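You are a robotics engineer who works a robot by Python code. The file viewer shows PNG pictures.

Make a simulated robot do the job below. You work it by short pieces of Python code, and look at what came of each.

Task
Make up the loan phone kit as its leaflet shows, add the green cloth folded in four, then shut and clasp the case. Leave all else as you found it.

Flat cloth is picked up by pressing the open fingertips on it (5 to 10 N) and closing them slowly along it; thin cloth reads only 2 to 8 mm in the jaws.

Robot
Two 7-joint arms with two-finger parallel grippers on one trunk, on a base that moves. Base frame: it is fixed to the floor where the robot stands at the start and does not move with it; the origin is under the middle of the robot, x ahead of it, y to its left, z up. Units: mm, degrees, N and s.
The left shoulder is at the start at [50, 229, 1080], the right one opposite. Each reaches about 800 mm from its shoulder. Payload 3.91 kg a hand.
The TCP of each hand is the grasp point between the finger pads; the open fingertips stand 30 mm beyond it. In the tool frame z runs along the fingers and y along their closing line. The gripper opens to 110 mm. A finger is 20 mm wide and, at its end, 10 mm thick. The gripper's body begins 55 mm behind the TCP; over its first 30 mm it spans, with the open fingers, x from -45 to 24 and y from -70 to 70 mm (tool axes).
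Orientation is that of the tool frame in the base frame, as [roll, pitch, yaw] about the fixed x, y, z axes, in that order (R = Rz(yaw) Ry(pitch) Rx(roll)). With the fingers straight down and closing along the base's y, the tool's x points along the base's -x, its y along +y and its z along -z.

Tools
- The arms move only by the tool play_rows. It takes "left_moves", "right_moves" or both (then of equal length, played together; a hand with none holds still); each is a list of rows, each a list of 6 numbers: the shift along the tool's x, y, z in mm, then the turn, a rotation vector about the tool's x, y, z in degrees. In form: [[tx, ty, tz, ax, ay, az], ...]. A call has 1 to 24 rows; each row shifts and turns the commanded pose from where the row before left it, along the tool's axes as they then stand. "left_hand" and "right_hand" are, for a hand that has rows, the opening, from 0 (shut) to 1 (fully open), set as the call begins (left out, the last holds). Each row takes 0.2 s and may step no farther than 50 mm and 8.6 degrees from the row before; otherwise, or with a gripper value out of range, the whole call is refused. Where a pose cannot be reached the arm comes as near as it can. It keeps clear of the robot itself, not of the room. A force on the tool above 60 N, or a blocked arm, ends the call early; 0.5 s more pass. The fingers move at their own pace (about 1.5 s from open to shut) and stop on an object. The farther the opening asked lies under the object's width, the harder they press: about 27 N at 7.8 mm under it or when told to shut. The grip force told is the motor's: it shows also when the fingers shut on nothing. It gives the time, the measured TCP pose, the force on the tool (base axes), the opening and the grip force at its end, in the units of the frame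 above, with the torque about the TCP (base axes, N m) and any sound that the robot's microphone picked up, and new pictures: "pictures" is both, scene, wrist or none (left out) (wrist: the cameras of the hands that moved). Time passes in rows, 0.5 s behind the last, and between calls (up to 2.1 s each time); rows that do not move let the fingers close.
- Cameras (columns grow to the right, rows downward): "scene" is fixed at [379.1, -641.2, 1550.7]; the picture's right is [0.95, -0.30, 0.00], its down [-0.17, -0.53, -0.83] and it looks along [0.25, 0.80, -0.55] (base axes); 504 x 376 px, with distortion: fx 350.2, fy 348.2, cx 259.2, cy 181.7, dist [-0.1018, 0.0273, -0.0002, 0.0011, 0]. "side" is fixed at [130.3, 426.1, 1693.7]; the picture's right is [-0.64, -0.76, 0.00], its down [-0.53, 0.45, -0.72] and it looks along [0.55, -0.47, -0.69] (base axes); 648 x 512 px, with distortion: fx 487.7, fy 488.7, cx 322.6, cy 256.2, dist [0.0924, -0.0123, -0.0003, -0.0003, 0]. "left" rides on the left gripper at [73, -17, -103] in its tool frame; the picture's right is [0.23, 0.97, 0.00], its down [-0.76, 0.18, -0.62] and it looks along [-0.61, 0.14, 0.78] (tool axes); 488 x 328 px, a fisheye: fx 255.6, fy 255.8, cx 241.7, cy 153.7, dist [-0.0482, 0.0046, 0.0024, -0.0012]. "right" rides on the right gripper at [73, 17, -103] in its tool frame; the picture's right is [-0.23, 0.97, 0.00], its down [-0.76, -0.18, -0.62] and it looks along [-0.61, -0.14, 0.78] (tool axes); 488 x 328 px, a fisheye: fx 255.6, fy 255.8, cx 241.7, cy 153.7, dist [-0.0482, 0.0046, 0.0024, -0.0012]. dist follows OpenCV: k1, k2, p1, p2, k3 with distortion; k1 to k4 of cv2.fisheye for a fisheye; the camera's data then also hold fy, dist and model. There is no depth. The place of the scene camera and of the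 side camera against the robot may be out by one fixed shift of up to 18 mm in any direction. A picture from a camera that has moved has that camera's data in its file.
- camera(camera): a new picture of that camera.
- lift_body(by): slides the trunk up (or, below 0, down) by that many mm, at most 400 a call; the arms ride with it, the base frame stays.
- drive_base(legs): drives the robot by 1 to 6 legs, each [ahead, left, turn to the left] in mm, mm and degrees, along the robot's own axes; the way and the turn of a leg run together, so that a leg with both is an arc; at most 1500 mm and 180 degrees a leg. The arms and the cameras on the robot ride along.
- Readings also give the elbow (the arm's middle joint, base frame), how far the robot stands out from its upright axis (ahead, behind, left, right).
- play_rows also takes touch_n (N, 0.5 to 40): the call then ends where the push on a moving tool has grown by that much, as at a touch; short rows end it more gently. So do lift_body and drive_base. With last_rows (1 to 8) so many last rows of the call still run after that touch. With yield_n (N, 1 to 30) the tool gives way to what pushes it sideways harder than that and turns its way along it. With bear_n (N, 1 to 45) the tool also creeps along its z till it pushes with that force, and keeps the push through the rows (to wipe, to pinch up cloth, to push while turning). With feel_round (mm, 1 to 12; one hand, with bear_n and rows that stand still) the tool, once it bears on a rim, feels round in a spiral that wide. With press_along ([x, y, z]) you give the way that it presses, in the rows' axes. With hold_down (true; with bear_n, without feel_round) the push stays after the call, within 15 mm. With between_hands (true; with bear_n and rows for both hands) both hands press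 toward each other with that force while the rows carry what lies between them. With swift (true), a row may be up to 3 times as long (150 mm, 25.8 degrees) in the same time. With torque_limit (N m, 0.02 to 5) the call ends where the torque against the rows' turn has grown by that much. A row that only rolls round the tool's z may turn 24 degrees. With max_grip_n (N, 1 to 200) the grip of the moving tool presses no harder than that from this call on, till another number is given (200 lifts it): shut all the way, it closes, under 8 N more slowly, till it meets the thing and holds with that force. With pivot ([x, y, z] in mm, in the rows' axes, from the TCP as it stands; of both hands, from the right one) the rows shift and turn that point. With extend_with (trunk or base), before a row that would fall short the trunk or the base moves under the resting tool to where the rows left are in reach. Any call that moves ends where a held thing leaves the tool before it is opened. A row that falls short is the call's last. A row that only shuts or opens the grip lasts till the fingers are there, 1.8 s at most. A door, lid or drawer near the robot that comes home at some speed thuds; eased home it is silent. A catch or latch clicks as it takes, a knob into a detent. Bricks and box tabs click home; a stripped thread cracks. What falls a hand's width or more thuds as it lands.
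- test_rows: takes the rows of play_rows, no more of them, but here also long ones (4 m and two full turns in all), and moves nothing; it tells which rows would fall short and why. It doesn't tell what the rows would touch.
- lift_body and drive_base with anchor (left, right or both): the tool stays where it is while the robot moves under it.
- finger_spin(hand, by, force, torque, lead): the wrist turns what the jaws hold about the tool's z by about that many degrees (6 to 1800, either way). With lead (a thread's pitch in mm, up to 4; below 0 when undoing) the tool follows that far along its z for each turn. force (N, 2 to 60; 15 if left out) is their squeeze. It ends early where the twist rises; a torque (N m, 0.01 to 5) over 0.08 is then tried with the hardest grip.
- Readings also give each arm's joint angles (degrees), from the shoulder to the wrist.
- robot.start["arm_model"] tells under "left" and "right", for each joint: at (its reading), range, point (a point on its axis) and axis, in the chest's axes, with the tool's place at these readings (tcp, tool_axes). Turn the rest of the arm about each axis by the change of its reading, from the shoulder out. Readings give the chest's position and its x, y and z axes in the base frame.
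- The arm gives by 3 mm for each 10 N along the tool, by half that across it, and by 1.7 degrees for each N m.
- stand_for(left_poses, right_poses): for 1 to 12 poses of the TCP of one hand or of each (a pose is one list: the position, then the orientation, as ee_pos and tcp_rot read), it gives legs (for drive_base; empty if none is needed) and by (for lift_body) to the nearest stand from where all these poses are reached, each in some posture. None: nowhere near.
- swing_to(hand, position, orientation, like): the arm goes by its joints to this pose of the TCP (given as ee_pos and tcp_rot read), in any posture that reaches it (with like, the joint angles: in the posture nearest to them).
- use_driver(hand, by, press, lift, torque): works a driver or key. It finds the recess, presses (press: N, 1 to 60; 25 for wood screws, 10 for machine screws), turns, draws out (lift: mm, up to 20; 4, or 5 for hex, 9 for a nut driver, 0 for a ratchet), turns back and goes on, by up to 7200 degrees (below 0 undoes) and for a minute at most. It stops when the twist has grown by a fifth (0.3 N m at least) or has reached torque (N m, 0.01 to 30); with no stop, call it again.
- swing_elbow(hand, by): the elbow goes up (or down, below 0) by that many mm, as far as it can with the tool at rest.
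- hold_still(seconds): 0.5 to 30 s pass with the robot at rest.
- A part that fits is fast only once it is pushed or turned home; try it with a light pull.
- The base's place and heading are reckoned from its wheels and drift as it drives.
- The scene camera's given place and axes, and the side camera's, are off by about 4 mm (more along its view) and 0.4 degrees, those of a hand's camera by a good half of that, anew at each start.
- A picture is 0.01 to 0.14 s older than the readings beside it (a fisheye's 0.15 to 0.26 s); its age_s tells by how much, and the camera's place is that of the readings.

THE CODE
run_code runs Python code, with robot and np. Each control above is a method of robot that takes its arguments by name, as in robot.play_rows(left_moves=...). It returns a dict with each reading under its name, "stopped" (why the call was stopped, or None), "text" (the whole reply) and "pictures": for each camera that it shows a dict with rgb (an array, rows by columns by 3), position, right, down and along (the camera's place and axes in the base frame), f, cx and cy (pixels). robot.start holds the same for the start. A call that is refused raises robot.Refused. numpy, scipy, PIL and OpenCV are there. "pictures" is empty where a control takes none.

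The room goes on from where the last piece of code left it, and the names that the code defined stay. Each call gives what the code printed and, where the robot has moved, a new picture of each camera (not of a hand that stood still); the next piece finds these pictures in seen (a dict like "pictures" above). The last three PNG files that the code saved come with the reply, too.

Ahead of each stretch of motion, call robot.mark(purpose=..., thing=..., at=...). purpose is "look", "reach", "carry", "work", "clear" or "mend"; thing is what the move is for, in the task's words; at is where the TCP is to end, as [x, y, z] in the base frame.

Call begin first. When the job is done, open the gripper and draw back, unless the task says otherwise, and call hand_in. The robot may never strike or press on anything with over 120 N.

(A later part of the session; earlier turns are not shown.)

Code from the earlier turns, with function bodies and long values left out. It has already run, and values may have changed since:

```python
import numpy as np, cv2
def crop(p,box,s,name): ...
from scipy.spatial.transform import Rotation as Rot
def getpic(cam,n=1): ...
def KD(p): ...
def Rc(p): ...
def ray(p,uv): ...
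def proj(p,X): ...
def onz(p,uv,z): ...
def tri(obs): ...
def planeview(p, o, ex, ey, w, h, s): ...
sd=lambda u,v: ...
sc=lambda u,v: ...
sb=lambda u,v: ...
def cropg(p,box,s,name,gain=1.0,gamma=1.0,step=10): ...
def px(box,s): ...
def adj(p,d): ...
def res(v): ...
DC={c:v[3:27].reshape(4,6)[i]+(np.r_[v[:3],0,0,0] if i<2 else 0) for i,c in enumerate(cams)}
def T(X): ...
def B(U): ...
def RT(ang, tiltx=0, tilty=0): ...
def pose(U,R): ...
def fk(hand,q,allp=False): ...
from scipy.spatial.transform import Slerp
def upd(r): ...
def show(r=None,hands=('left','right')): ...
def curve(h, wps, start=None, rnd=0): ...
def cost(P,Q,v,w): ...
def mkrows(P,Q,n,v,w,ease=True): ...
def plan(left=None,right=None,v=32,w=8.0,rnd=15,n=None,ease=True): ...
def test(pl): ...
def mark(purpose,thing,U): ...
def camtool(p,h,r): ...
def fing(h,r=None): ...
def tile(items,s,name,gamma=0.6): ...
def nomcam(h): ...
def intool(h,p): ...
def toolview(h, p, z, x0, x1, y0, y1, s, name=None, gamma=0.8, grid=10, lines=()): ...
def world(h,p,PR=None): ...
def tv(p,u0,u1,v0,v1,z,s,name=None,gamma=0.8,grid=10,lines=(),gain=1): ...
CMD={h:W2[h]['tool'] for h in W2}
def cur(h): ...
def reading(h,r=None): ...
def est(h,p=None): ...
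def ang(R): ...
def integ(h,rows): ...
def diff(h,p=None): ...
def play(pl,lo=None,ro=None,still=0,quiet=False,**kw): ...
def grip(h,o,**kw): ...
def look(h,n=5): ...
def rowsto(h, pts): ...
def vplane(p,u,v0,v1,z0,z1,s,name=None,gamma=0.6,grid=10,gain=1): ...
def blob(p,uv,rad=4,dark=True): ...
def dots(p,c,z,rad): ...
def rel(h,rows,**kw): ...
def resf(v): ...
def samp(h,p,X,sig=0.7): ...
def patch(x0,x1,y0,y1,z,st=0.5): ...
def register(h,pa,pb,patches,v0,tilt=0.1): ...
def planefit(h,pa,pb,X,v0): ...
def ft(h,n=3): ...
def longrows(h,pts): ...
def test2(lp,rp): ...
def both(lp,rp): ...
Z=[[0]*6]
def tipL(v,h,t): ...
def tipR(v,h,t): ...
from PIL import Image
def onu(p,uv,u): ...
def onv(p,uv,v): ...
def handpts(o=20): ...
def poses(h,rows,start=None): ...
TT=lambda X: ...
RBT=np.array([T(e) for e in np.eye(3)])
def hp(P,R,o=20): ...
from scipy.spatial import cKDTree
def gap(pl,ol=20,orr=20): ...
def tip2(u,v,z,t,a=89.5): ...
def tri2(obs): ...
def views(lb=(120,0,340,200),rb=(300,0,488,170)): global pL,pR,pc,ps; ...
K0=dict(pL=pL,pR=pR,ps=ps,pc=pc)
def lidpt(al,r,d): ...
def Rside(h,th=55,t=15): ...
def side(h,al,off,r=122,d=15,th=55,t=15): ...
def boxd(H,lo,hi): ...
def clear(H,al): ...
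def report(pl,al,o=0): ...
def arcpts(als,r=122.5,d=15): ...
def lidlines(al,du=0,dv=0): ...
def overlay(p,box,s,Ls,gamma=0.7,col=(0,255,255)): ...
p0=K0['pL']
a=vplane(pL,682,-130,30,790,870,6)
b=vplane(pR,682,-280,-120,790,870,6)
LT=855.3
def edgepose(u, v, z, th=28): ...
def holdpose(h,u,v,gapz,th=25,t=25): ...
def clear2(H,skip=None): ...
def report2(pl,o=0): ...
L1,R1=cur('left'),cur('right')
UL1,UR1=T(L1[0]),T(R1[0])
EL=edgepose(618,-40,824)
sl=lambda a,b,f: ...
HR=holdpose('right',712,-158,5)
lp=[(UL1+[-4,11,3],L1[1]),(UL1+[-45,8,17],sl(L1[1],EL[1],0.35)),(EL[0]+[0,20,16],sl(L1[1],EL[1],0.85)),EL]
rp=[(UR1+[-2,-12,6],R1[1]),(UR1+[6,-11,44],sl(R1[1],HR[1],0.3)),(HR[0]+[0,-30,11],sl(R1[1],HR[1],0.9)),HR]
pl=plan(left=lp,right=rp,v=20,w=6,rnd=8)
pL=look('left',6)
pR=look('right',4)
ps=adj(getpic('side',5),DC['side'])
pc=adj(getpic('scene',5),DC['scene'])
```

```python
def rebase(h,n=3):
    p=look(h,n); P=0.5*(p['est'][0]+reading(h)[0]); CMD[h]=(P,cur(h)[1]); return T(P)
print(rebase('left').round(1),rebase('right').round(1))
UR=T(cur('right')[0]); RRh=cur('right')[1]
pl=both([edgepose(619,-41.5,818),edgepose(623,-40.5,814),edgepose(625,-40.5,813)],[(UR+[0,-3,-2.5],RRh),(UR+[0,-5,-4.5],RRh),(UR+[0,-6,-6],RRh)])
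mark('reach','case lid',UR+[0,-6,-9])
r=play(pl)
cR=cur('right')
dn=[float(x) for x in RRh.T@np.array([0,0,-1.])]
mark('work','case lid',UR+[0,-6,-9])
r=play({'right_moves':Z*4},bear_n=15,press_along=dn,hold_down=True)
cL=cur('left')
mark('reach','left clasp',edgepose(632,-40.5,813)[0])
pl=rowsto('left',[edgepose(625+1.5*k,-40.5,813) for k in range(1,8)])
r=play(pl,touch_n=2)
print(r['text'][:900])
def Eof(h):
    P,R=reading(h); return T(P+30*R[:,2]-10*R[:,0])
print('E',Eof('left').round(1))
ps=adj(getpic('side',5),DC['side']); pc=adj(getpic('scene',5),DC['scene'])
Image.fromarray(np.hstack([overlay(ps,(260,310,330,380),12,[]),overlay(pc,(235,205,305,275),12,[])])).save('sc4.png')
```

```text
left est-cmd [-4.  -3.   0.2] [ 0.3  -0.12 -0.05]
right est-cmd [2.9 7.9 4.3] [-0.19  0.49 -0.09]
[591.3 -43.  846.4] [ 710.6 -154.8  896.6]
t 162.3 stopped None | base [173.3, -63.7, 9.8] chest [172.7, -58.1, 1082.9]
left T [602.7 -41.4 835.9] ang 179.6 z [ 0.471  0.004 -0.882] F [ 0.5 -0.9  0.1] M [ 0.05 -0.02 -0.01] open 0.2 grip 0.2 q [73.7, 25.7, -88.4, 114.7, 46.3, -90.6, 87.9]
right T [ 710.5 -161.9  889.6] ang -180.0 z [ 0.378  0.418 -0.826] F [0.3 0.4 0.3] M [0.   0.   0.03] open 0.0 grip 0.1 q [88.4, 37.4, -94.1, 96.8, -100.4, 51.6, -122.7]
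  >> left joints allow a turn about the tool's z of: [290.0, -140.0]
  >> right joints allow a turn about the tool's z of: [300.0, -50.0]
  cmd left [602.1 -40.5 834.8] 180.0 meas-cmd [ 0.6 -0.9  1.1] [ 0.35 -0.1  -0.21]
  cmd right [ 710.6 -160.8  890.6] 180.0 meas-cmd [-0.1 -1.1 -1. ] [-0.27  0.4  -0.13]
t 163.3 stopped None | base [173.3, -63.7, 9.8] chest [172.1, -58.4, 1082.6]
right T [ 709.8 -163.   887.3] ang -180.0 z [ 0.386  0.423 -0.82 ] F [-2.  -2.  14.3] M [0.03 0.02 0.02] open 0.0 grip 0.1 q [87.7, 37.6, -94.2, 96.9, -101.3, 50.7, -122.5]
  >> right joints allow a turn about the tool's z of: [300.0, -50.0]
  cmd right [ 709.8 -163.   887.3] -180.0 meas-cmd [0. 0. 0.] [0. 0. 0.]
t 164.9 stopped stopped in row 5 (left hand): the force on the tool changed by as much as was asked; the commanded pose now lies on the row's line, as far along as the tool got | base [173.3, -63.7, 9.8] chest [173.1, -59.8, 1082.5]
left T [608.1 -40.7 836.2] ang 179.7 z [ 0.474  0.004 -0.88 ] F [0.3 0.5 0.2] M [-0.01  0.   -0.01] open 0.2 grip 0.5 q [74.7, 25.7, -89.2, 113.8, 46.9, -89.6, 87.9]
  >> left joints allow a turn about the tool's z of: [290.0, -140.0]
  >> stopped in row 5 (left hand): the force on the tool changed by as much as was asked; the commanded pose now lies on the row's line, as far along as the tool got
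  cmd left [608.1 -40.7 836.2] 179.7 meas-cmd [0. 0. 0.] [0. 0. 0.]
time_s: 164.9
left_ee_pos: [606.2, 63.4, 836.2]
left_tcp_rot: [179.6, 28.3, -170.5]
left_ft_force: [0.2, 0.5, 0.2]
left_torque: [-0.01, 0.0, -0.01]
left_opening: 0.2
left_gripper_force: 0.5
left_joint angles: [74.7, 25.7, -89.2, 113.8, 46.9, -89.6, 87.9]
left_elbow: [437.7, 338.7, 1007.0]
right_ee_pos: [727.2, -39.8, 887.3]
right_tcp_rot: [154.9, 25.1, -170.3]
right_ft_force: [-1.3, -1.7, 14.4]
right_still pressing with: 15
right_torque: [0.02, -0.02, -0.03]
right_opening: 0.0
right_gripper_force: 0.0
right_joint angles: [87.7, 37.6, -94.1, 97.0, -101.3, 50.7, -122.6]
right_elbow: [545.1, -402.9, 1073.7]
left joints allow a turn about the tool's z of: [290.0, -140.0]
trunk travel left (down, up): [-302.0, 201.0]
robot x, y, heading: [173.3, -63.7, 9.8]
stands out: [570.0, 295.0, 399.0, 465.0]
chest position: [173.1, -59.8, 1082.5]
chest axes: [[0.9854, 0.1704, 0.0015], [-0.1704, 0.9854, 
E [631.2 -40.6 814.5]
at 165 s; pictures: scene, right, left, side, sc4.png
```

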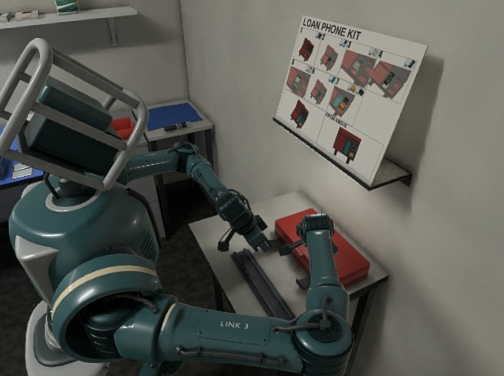

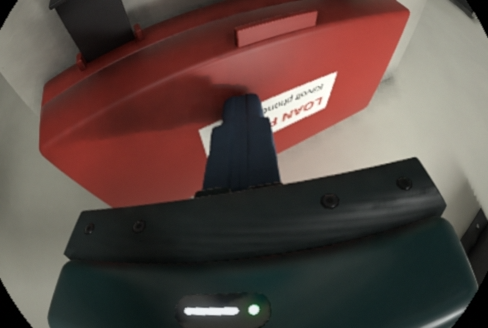

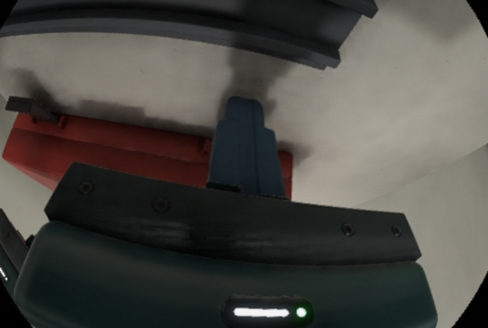

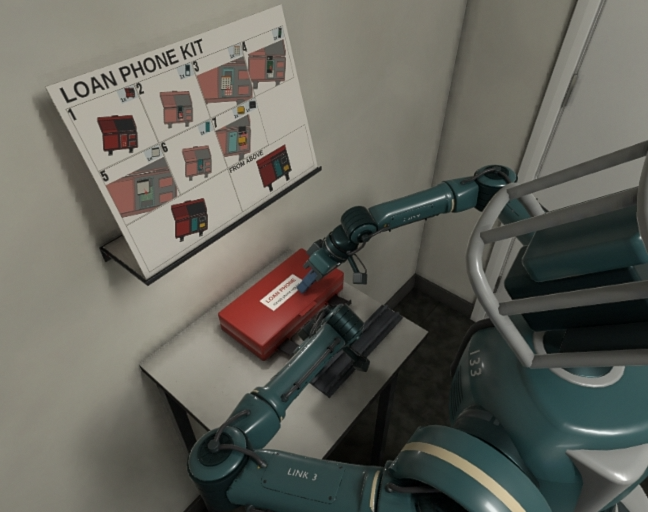

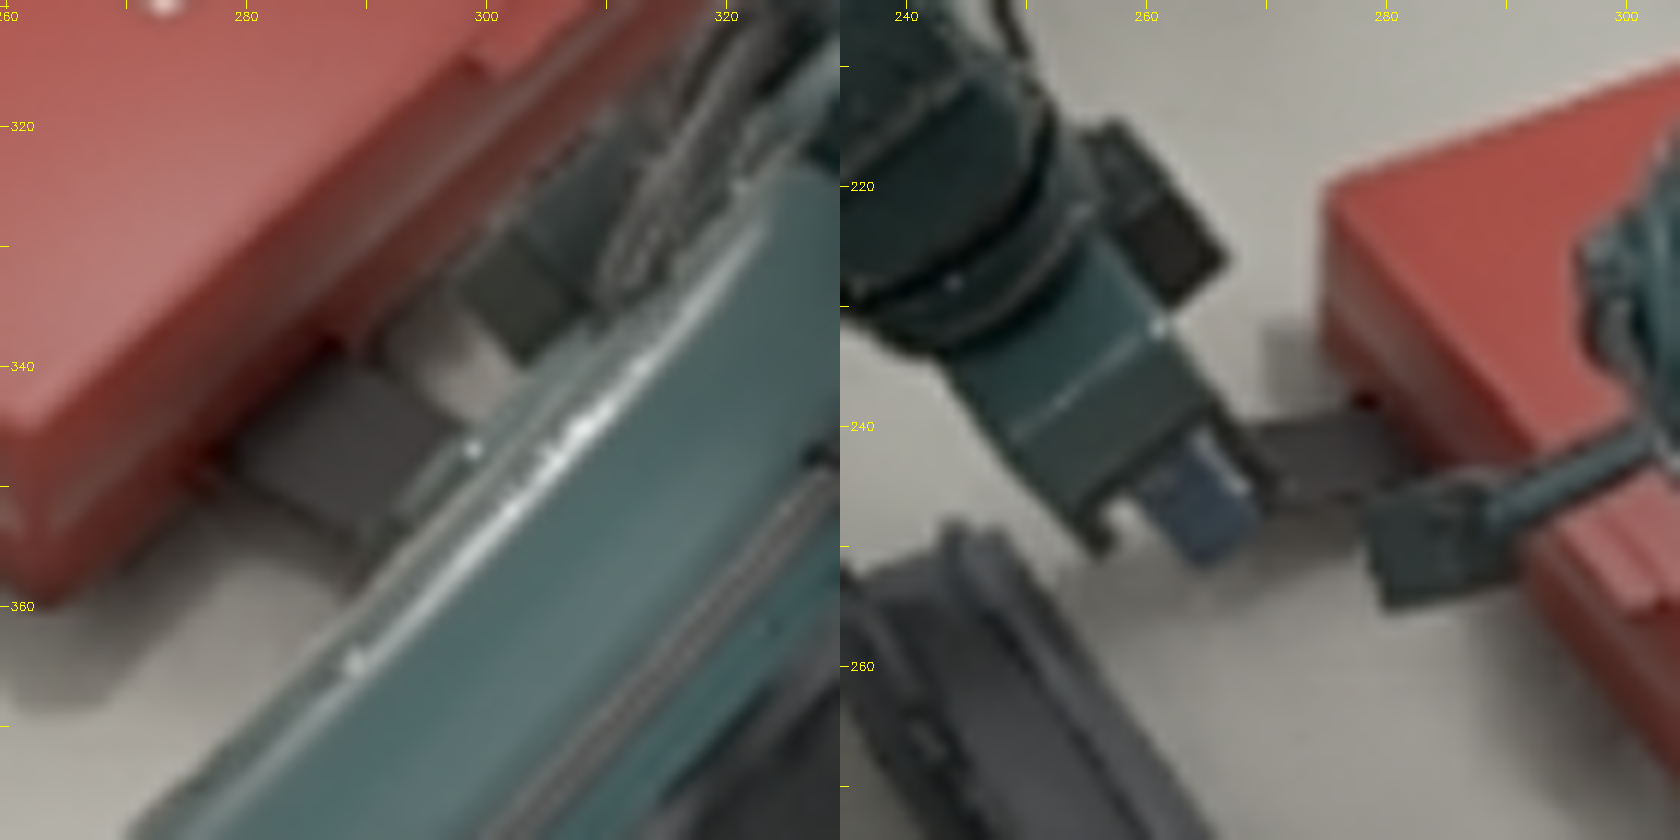

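```python
PU,PZ=680.0,807.0
def flip(h,v,E0):
    r0=np.hypot(E0[0]-PU,E0[2]-PZ); f0=np.degrees(np.arctan2(E0[2]-PZ,PU-E0[0]))
    out=[]
    for f,dr in [(f0+3,-1.0),(f0+8,-1.8),(f0+15,-2.6),(f0+24,-3.5),(f0+34,-4.3),(f0+44,-4.9),(f0+54,-5.2),(f0+63,-5.2)]:
        a=np.radians(f); out.append(edgepose(PU-(r0+dr)*np.cos(a),v,PZ+(r0+dr)*np.sin(a)))
    return out
CMD['left']=(CMD['left'][0],cL[1])
P,R=cur('left'); E0=T(P+30*R[:,2]-10*R[:,0]); print(E0.round(1))
pts=flip('left',-40.6,E0)
mark('work','left clasp',pts[-1][0])
r=play(rowsto('left',pts),touch_n=10)
print('E',Eof('left').round(1), [l for l in r['text'].split('\n') if 'right_ft' in l or 'pressing' in l])
pL=look('left',1);pL=look('left',4)
ps=adj(getpic('side',5),DC['side']); pc=adj(getpic('scene',5),DC['scene'])
cropg(pL,(150,20,350,170),6,'l4.png',gamma=0.6)
Image.fromarray(np.hstack([overlay(ps,(250,300,320,370),12,[]),overlay(pc,(245,200,315,270),12,[])])).save('sc5.png')
```

```text
[631.1 -40.7 814.4]
t 168.0 stopped None | base [173.3, -63.7, 9.8] chest [173.1, -59.8, 1082.5]
left T [642.6 -39.7 870.1] ang 179.7 z [ 0.471  0.006 -0.882] F [ 0.3  0.5 -1.4] M [ 0.06 -0.01  0.02] open 0.2 grip 0.9 q [78.1, 24.9, -85.1, 108.0, 51.8, -89.4, 81.6]
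  >> left joints allow a turn about the tool's z of: [270.0, -150.0]
  cmd left [643.1 -40.6 870.8] 180.0 meas-cmd [-0.5  0.9 -0.7] [ 0.44 -0.1  -0.06]
E [665.6 -39.5 848.3] ['right_ft_force: [-1.3, -2.2, 13.9]', 'right_still pressing with: 15']
left est-cmd [-0.7  1.1 -0.9] [ 0.39 -0.14 -0.12]
left est-cmd [-0.7  1.1 -0.9] [ 0.39 -0.14 -0.12]
at 168 s; pictures: scene, left, side, l4.png, sc5.png
```

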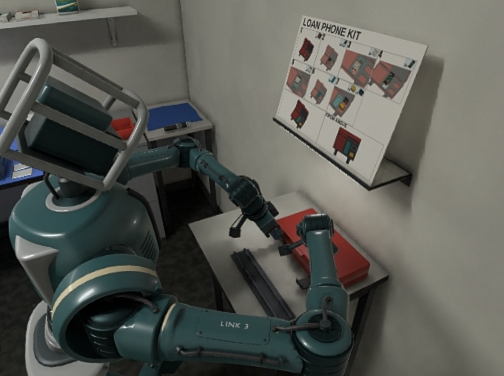

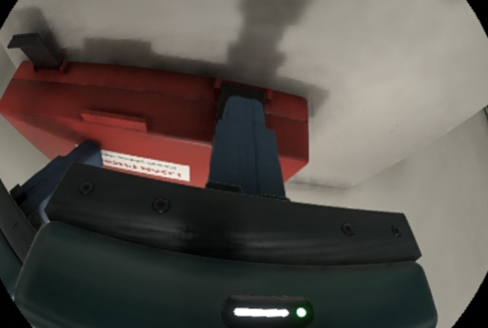

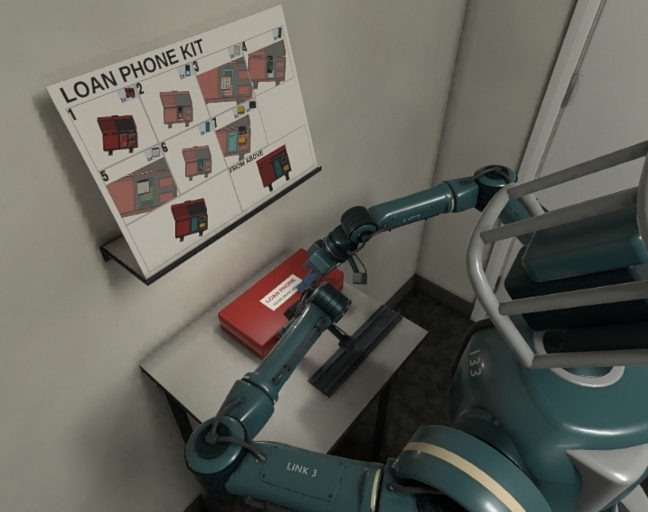

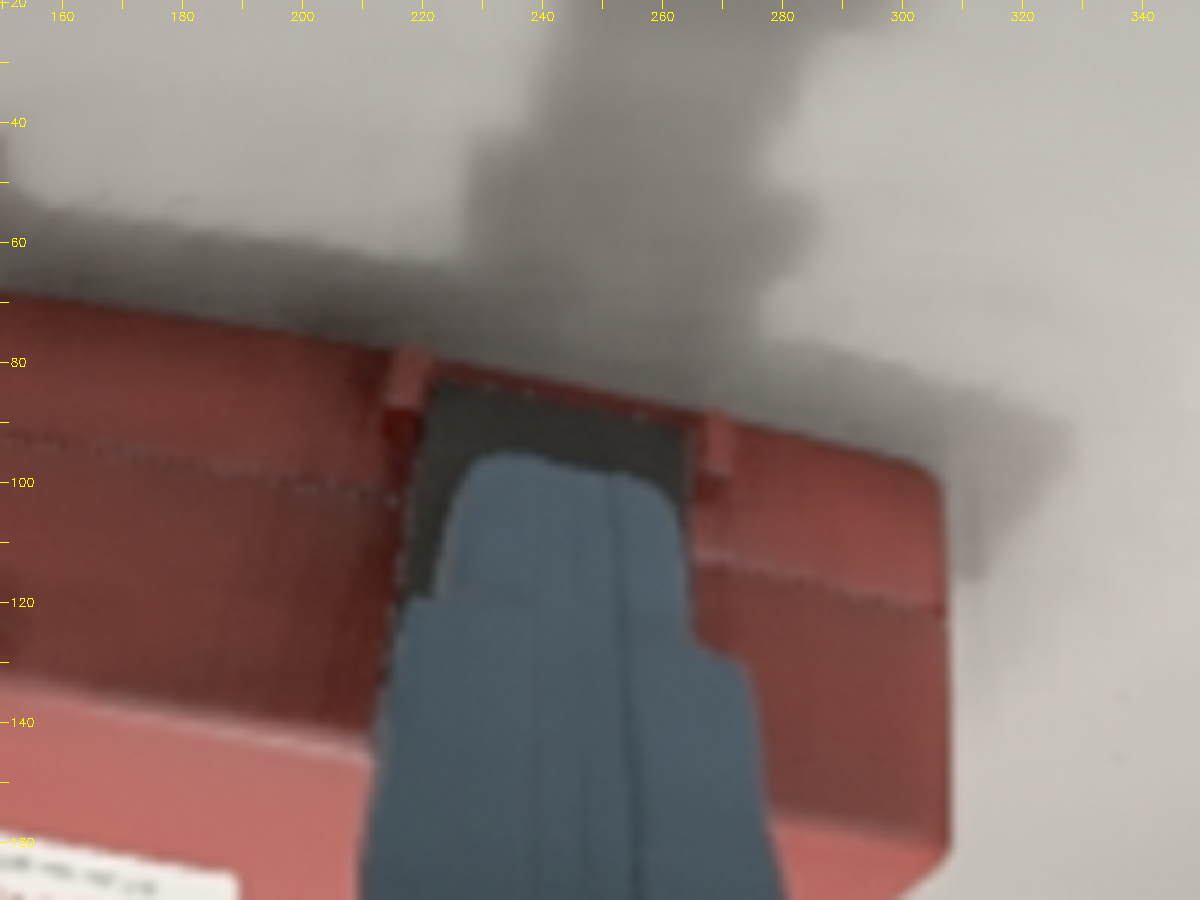

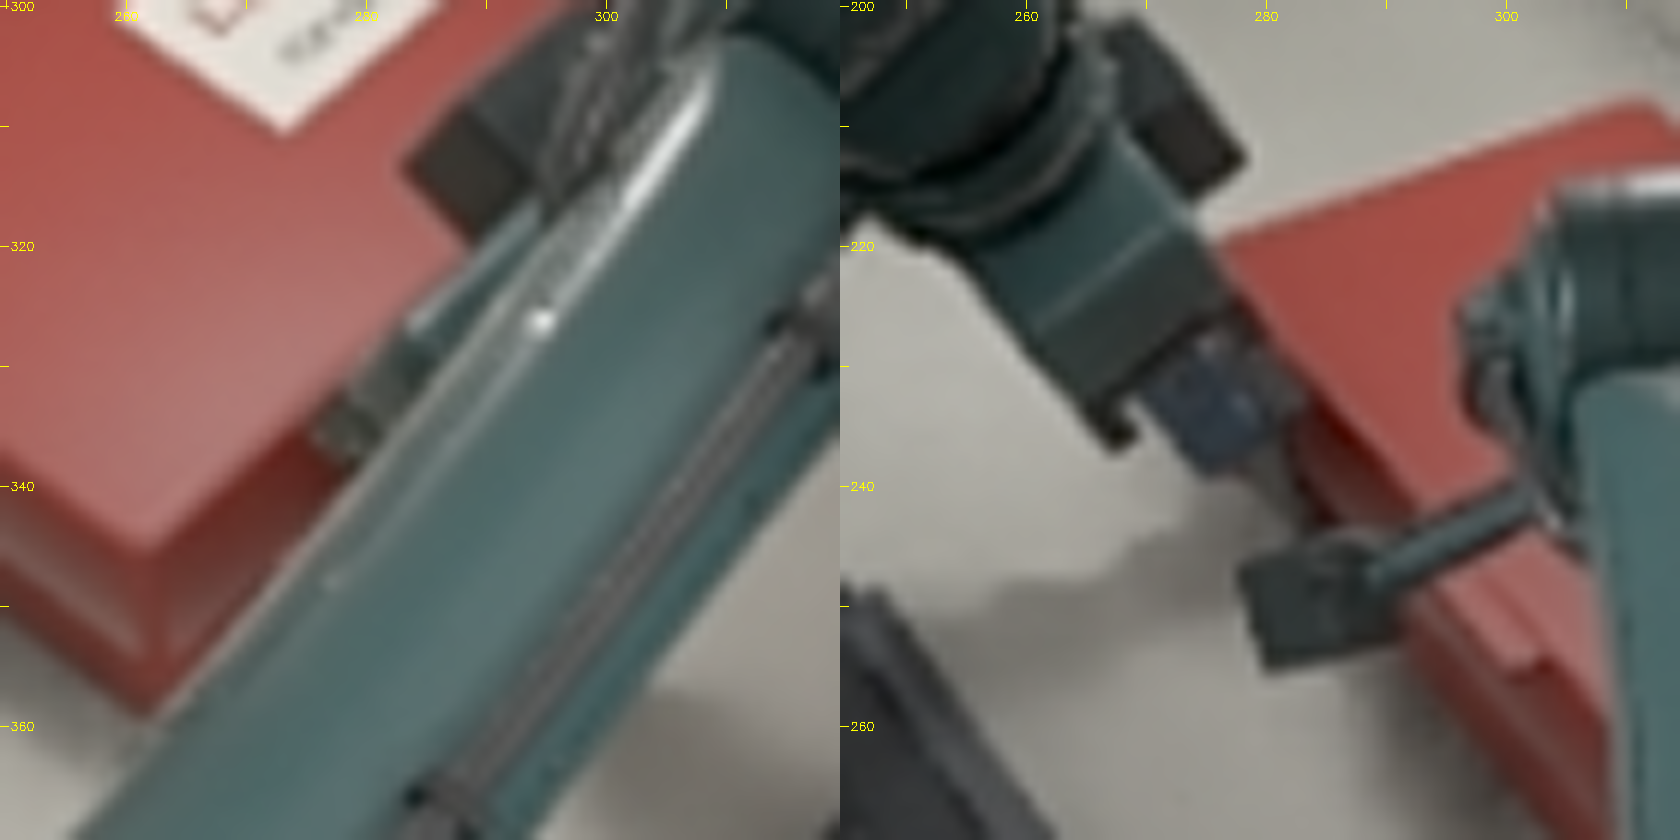

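```python
cL=cur('left')
pts=[edgepose(u,-40.6,z) for u,z in [(670,850),(673,850.7),(675.5,851),(677.5,851),(679.5,851),(681,851),(682.5,851),(684,851)]]
mark('work','left clasp',edgepose(679,-40.6,851)[0])
r=play(rowsto('left',pts),touch_n=11)
print('E',Eof('left').round(1), [l for l in r['text'].split('\n') if 'right_ft' in l or 'pressing' in l or 'heard' in l])
pL=look('left',1);pL=look('left',4); pR=look('right',4)
ps=adj(getpic('side',5),DC['side']); pc=adj(getpic('scene',5),DC['scene'])
Image.fromarray(np.hstack([cropg(pL,(150,20,350,170),5,None,gamma=0.6),cropg(pR,(300,0,450,150),5,None,gamma=0.6)])).save('l5.png')
Image.fromarray(np.hstack([overlay(ps,(250,300,320,370),12,[]),overlay(pc,(245,200,315,270),12,[])])).save('sc6.png')
```

```text
t 170.1 stopped None | base [173.2, -63.7, 9.8] chest [172.7, -59.8, 1082.5]
left T [655.4 -41.9 871.4] ang 179.3 z [ 0.462 -0.    -0.887] F [-10.    0.5   0.4] M [-0.02  0.26  0.02] open 0.2 grip 0.0 q [78.4, 24.1, -84.5, 104.6, 53.0, -88.4, 78.8]
  >> left joints allow a turn about the tool's z of: [270.0, -150.0]
  >> heard: click
  cmd left [661.1 -40.6 872.8] 180.0 meas-cmd [-5.6 -1.3 -1.4] [ 0.27  0.5  -0.56]
E [678.2 -42.  849.4] ['right_ft_force: [3.0, -1.0, 14.1]', 'right_still pressing with: 15', 'heard: click']
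left est-cmd [-5.2 -0.9 -1.9] [ 0.31  0.52 -0.46]
left est-cmd [-5.2 -0.9 -1.9] [ 0.31  0.52 -0.46]
right est-cmd [ 0.2  0.3 -0.5] [ 0.19 -0.47 -0.2 ]
at 170 s; pictures: scene, left, side, l5.png, sc6.png
```

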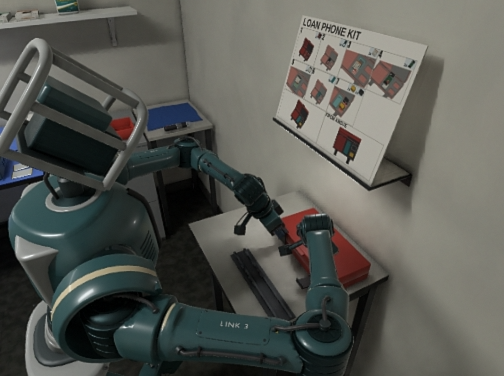

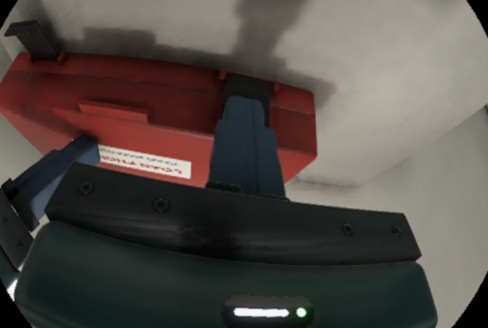

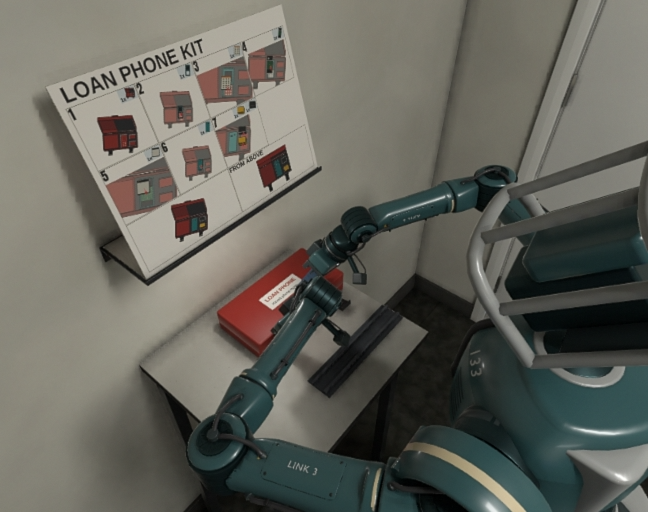

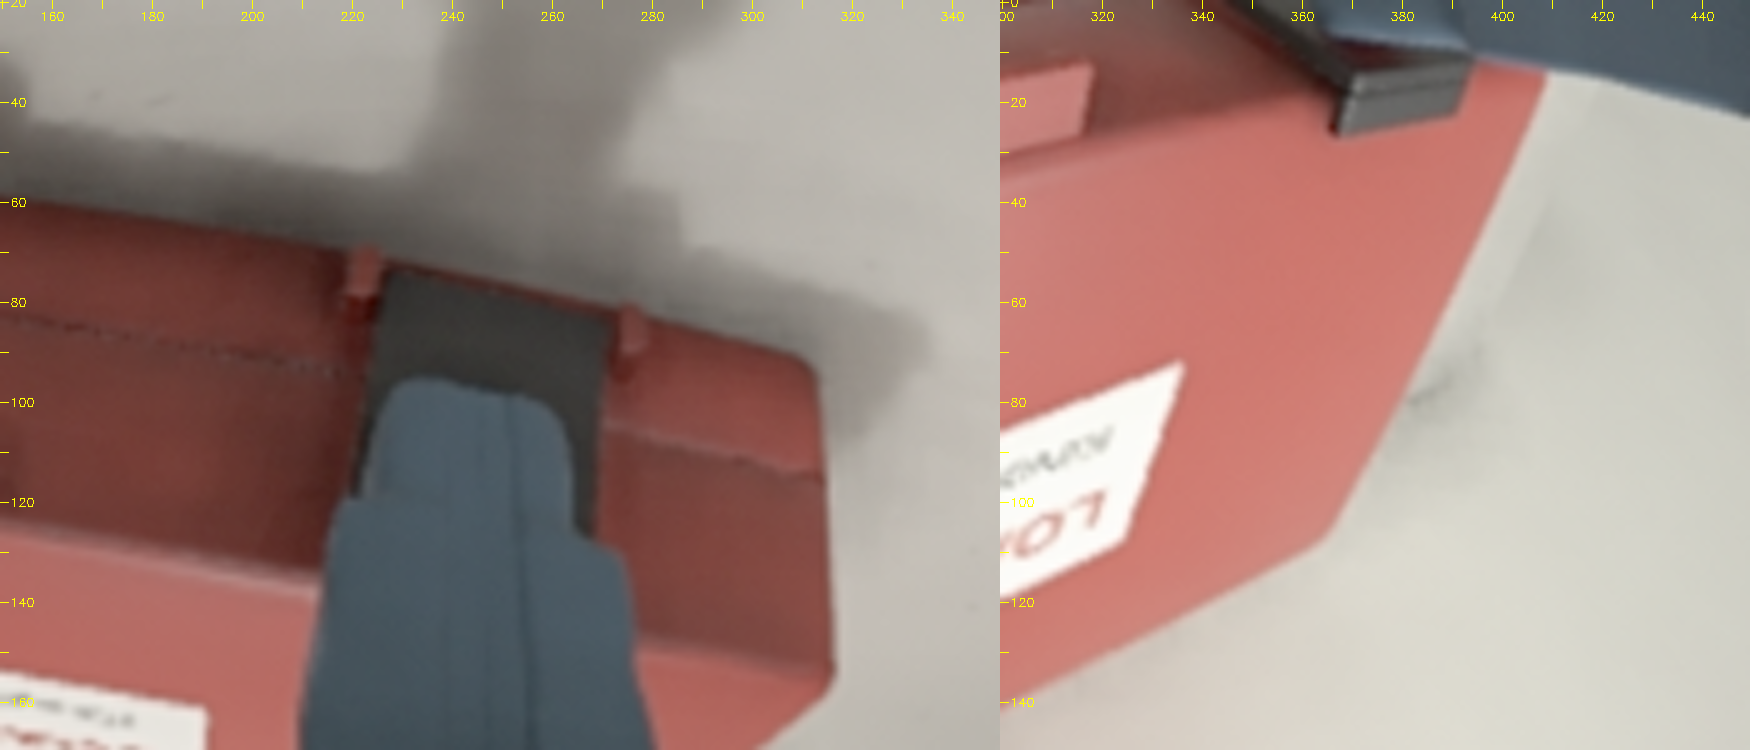

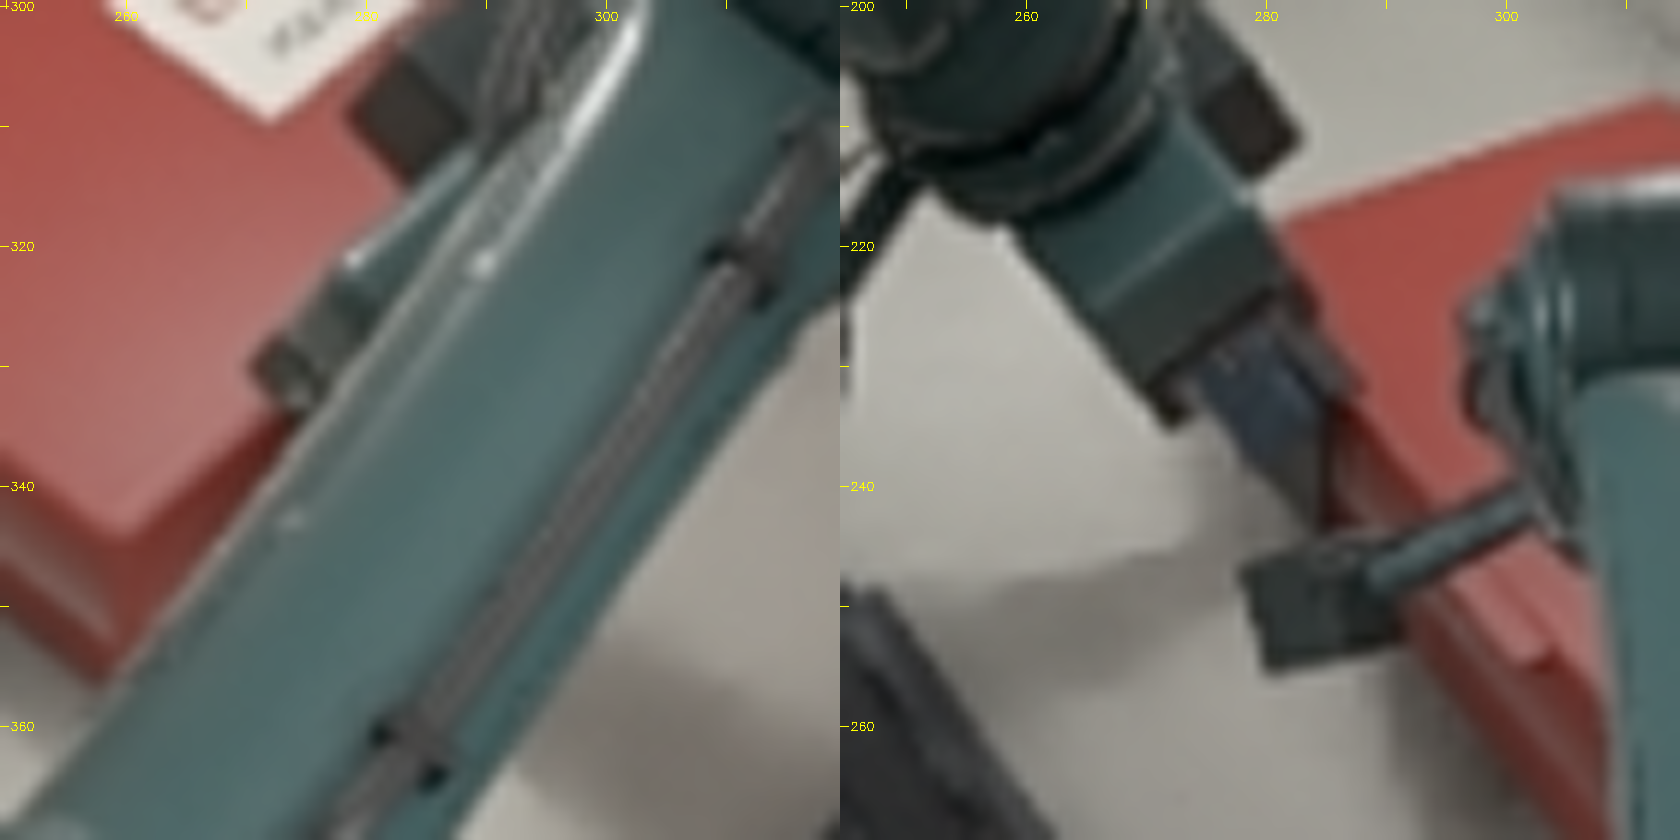

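```python
CMD['right']=(reading('right')[0]+np.array([0,0,-7.]),RRh)
L1,R1=cur('left'),cur('right'); UL1,UR1=T(L1[0]),T(R1[0])
HL=holdpose('left',712,-88,7); ER=edgepose(617,-208,826)
lp=[(UL1+[-16,0,2],L1[1]),(UL1+[-14,0,30],sl(L1[1],HL[1],0.3)),(HL[0]+[-12,12,10],sl(L1[1],HL[1],0.9)),HL]
rp=[(UR1+[0,0,20],R1[1]),(UR1+[-45,-32,22],sl(R1[1],ER[1],0.5)),(ER[0]+[4,0,36],ER[1]),ER]
pl=plan(left=lp,right=rp,v=18,w=6,rnd=8); test(pl); g=gap(pl,0,0); print(g); report2(pl)
print('left vs shut clasp',[int(boxd(hp(P,R,0),(676,-57,805),(694,-24,860))) for P,R in poses('left',pl['left_moves'])])
assert min(g)>15
mark('reach','right clasp',ER[0])
r=play(pl,still=2)
pL=look('left',1);pL=look('left',6); pR=look('right',6)
ps=adj(getpic('side',5),DC['side']); pc=adj(getpic('scene',5),DC['scene'])
Image.fromarray(np.hstack([cropg(pL,(270,0,480,150),5,None,gamma=0.6),cropg(pR,(170,30,340,180),5,None,gamma=0.6)])).save('l6.png')
Image.fromarray(np.hstack([overlay(ps,(240,270,380,370),7,[]),overlay(pc,(245,200,345,300),7,[])])).save('sc7.png')
```

```text
left_moves 12
right_moves 12
every row is in reach
[27, 30, 38, 45, 48, 45, 43, 41, 46, 54, 61, 64]
left_moves {'case': 2.9, 'tab': 26.8, 'shelf': 84.7, 'rack': 80.0, 'table': 41.0, 'clasp': 13.3}
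   case [2, 11, 16, 23, 22, 19, 15, 15, 16, 13, 9, 6]
right_moves {'case': 0.7, 'tab': 23.1, 'shelf': 84.8, 'rack': 19.7, 'table': 15.3, 'clasp': 10.0}
   case [0, 11, 12, 13, 17, 21, 29, 43, 57, 61, 63, 63]
left vs shut clasp [0, 6, 9, 17, 16, 12, 11, 12, 17, 24, 28, 29]
t 173.8 stopped None | base [173.3, -63.7, 9.8] chest [173.1, -59.7, 1082.7]
left T [708.4 -85.  894.4] ang 179.7 z [ 0.384 -0.417 -0.824] F [-0.8 -1.  -0.5] M [-0.01  0.   -0.02] open 0.2 grip 0.1 q [74.0, 25.0, -74.4, 92.8, 65.2, -66.2, 60.2]
right T [ 592.2 -206.6  846.9] ang -179.5 z [ 0.463 -0.005 -0.886] F [0.2 0.2 0.3] M [-0.01  0.02 -0.01] open 0.0 grip 0.0 q [90.9, 38.9, -105.0, 124.1, -125.8, 77.6, -88.1]
  >> left joints allow a turn about the tool's z of: [240.0, -160.0]
  >> right joints allow a turn about the tool's z of: [300.0, -110.0]
  cmd left [708.  -83.5 894.6] -180.0 meas-cmd [ 0.4 -1.5 -0.2] [ 0.45 -0.1  -0.09]
  cmd right [ 594.1 -208.   847.8] 180.0 meas-cmd [-1.9  1.4 -0.9] [-0.45  0.4   0.27]
left est-cmd [-0.2 -1.5 -0.2] [ 0.41 -0.11 -0.05]
left est-cmd [-0.2 -1.5 -0.2] [ 0.41 -0.11 -0.05]
right est-cmd [-1.5  0.8 -0.9] [-0.46  0.38  0.2 ]
at 174 s; pictures: scene, right, left, side, l6.png, sc7.png
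```

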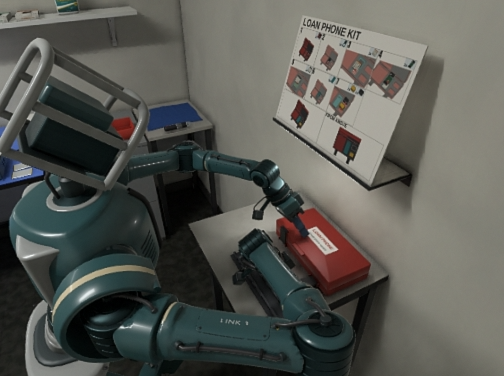

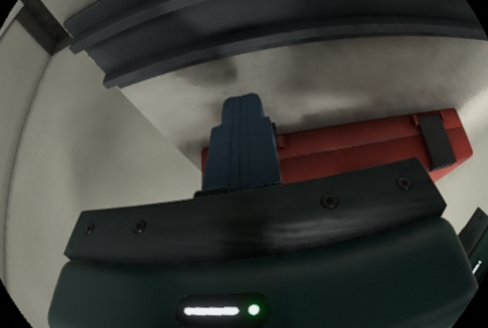

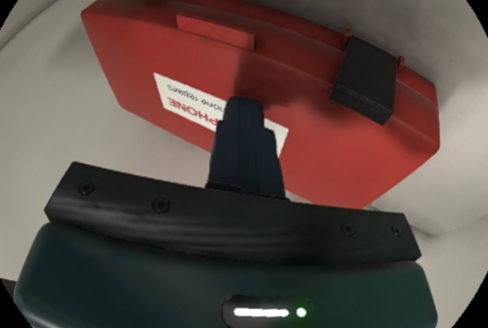

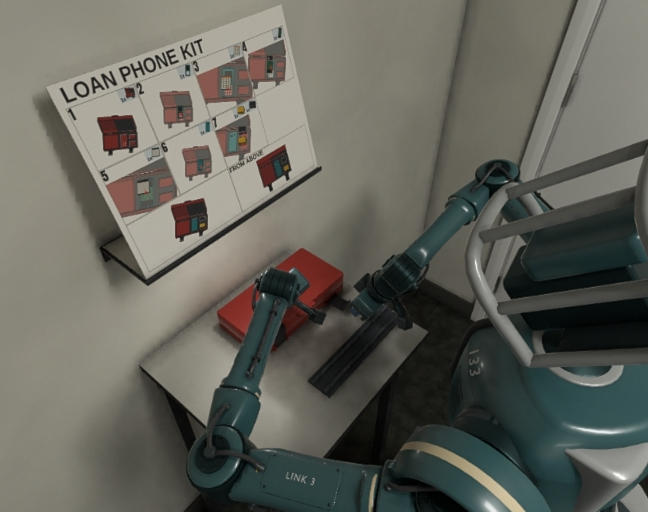

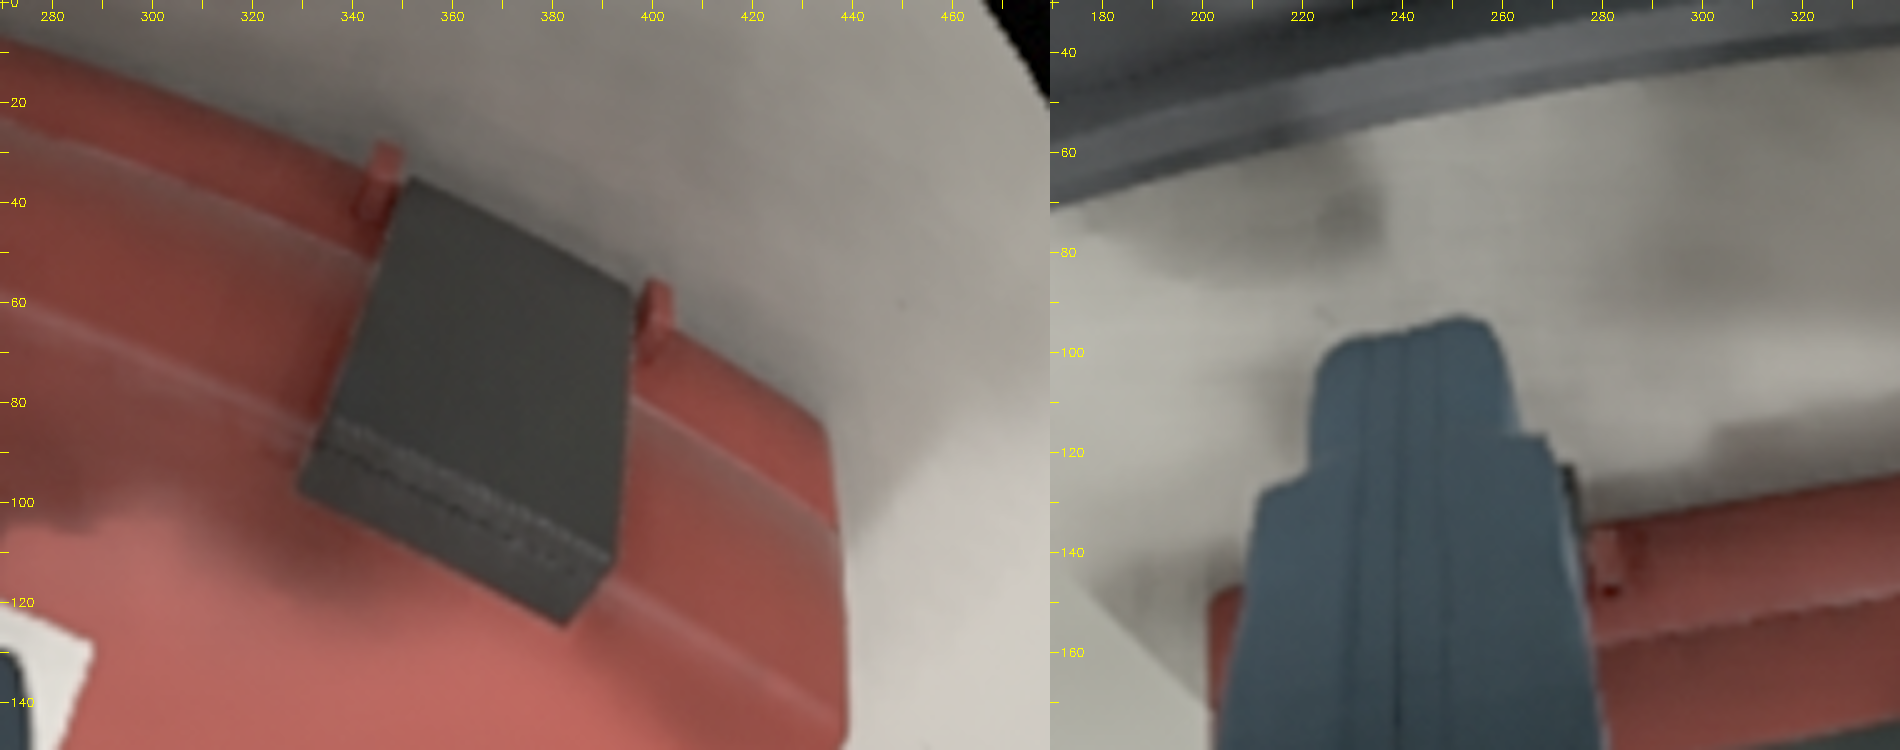

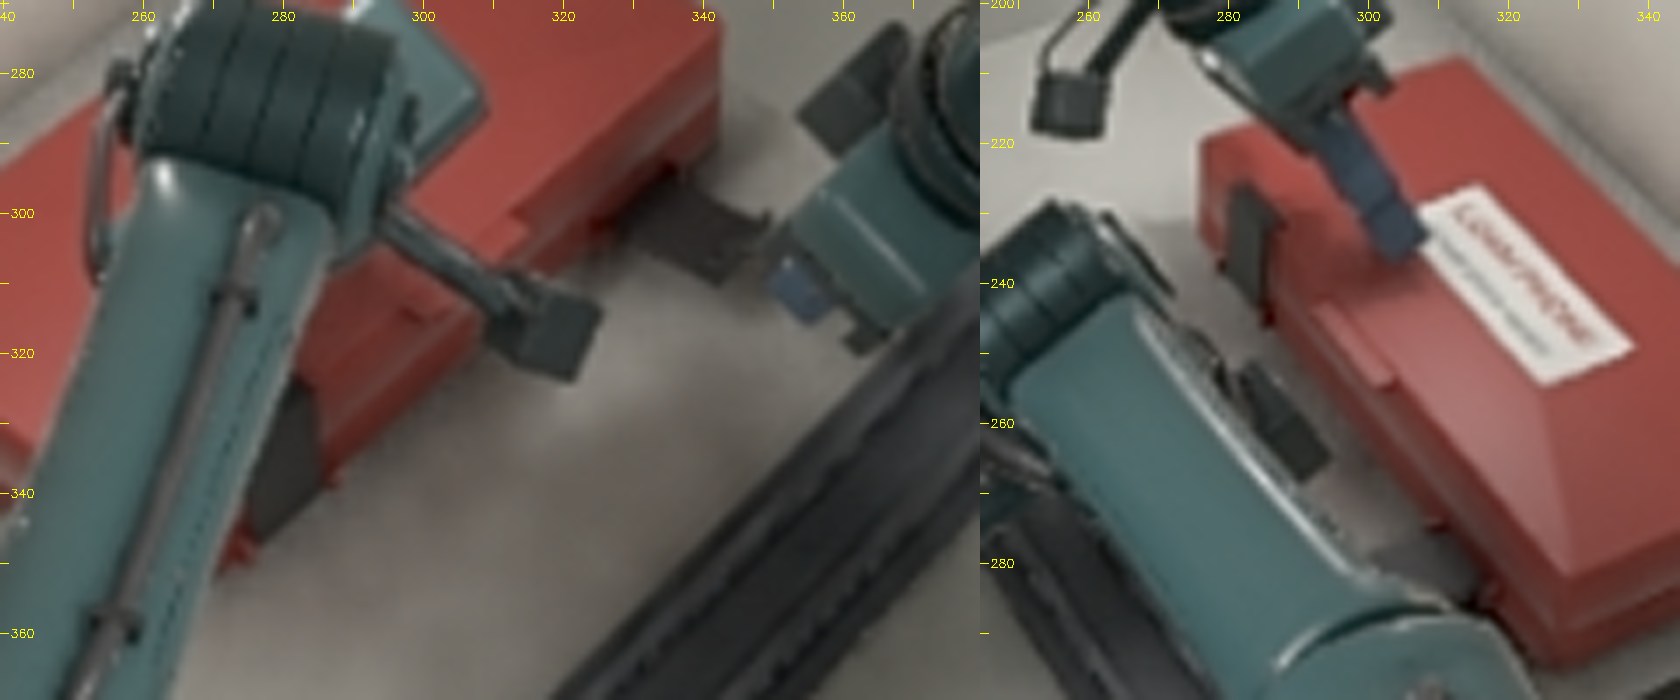

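```python
a=vplane(pR,682,-290,-10,790,870,5)
b=tv(pR,560,700,-290,-140,801.3,5); c=tv(ps,590,730,-290,-140,815,5)
Image.fromarray(a).save('fr.png'); Image.fromarray(np.hstack([b,c])).save('tvr.png')
print('E right',Eof('right').round(1))
print('lug top back/front',onu(pR,[(282,148.5)],682).round(1),onu(pR,[(281,143)],675).round(1),'clasp edge',onu(pR,[(274.3,122.5)],630).round(1))
```

```text
E right [ 614.9 -206.7  824.9]
lug top back/front [[ 682.  -189.2  817.9]] [[ 675.  -189.3  815.9]] clasp edge [[ 630.  -191.8  821.3]]
at 174 s; pictures: fr.png, tvr.png
```

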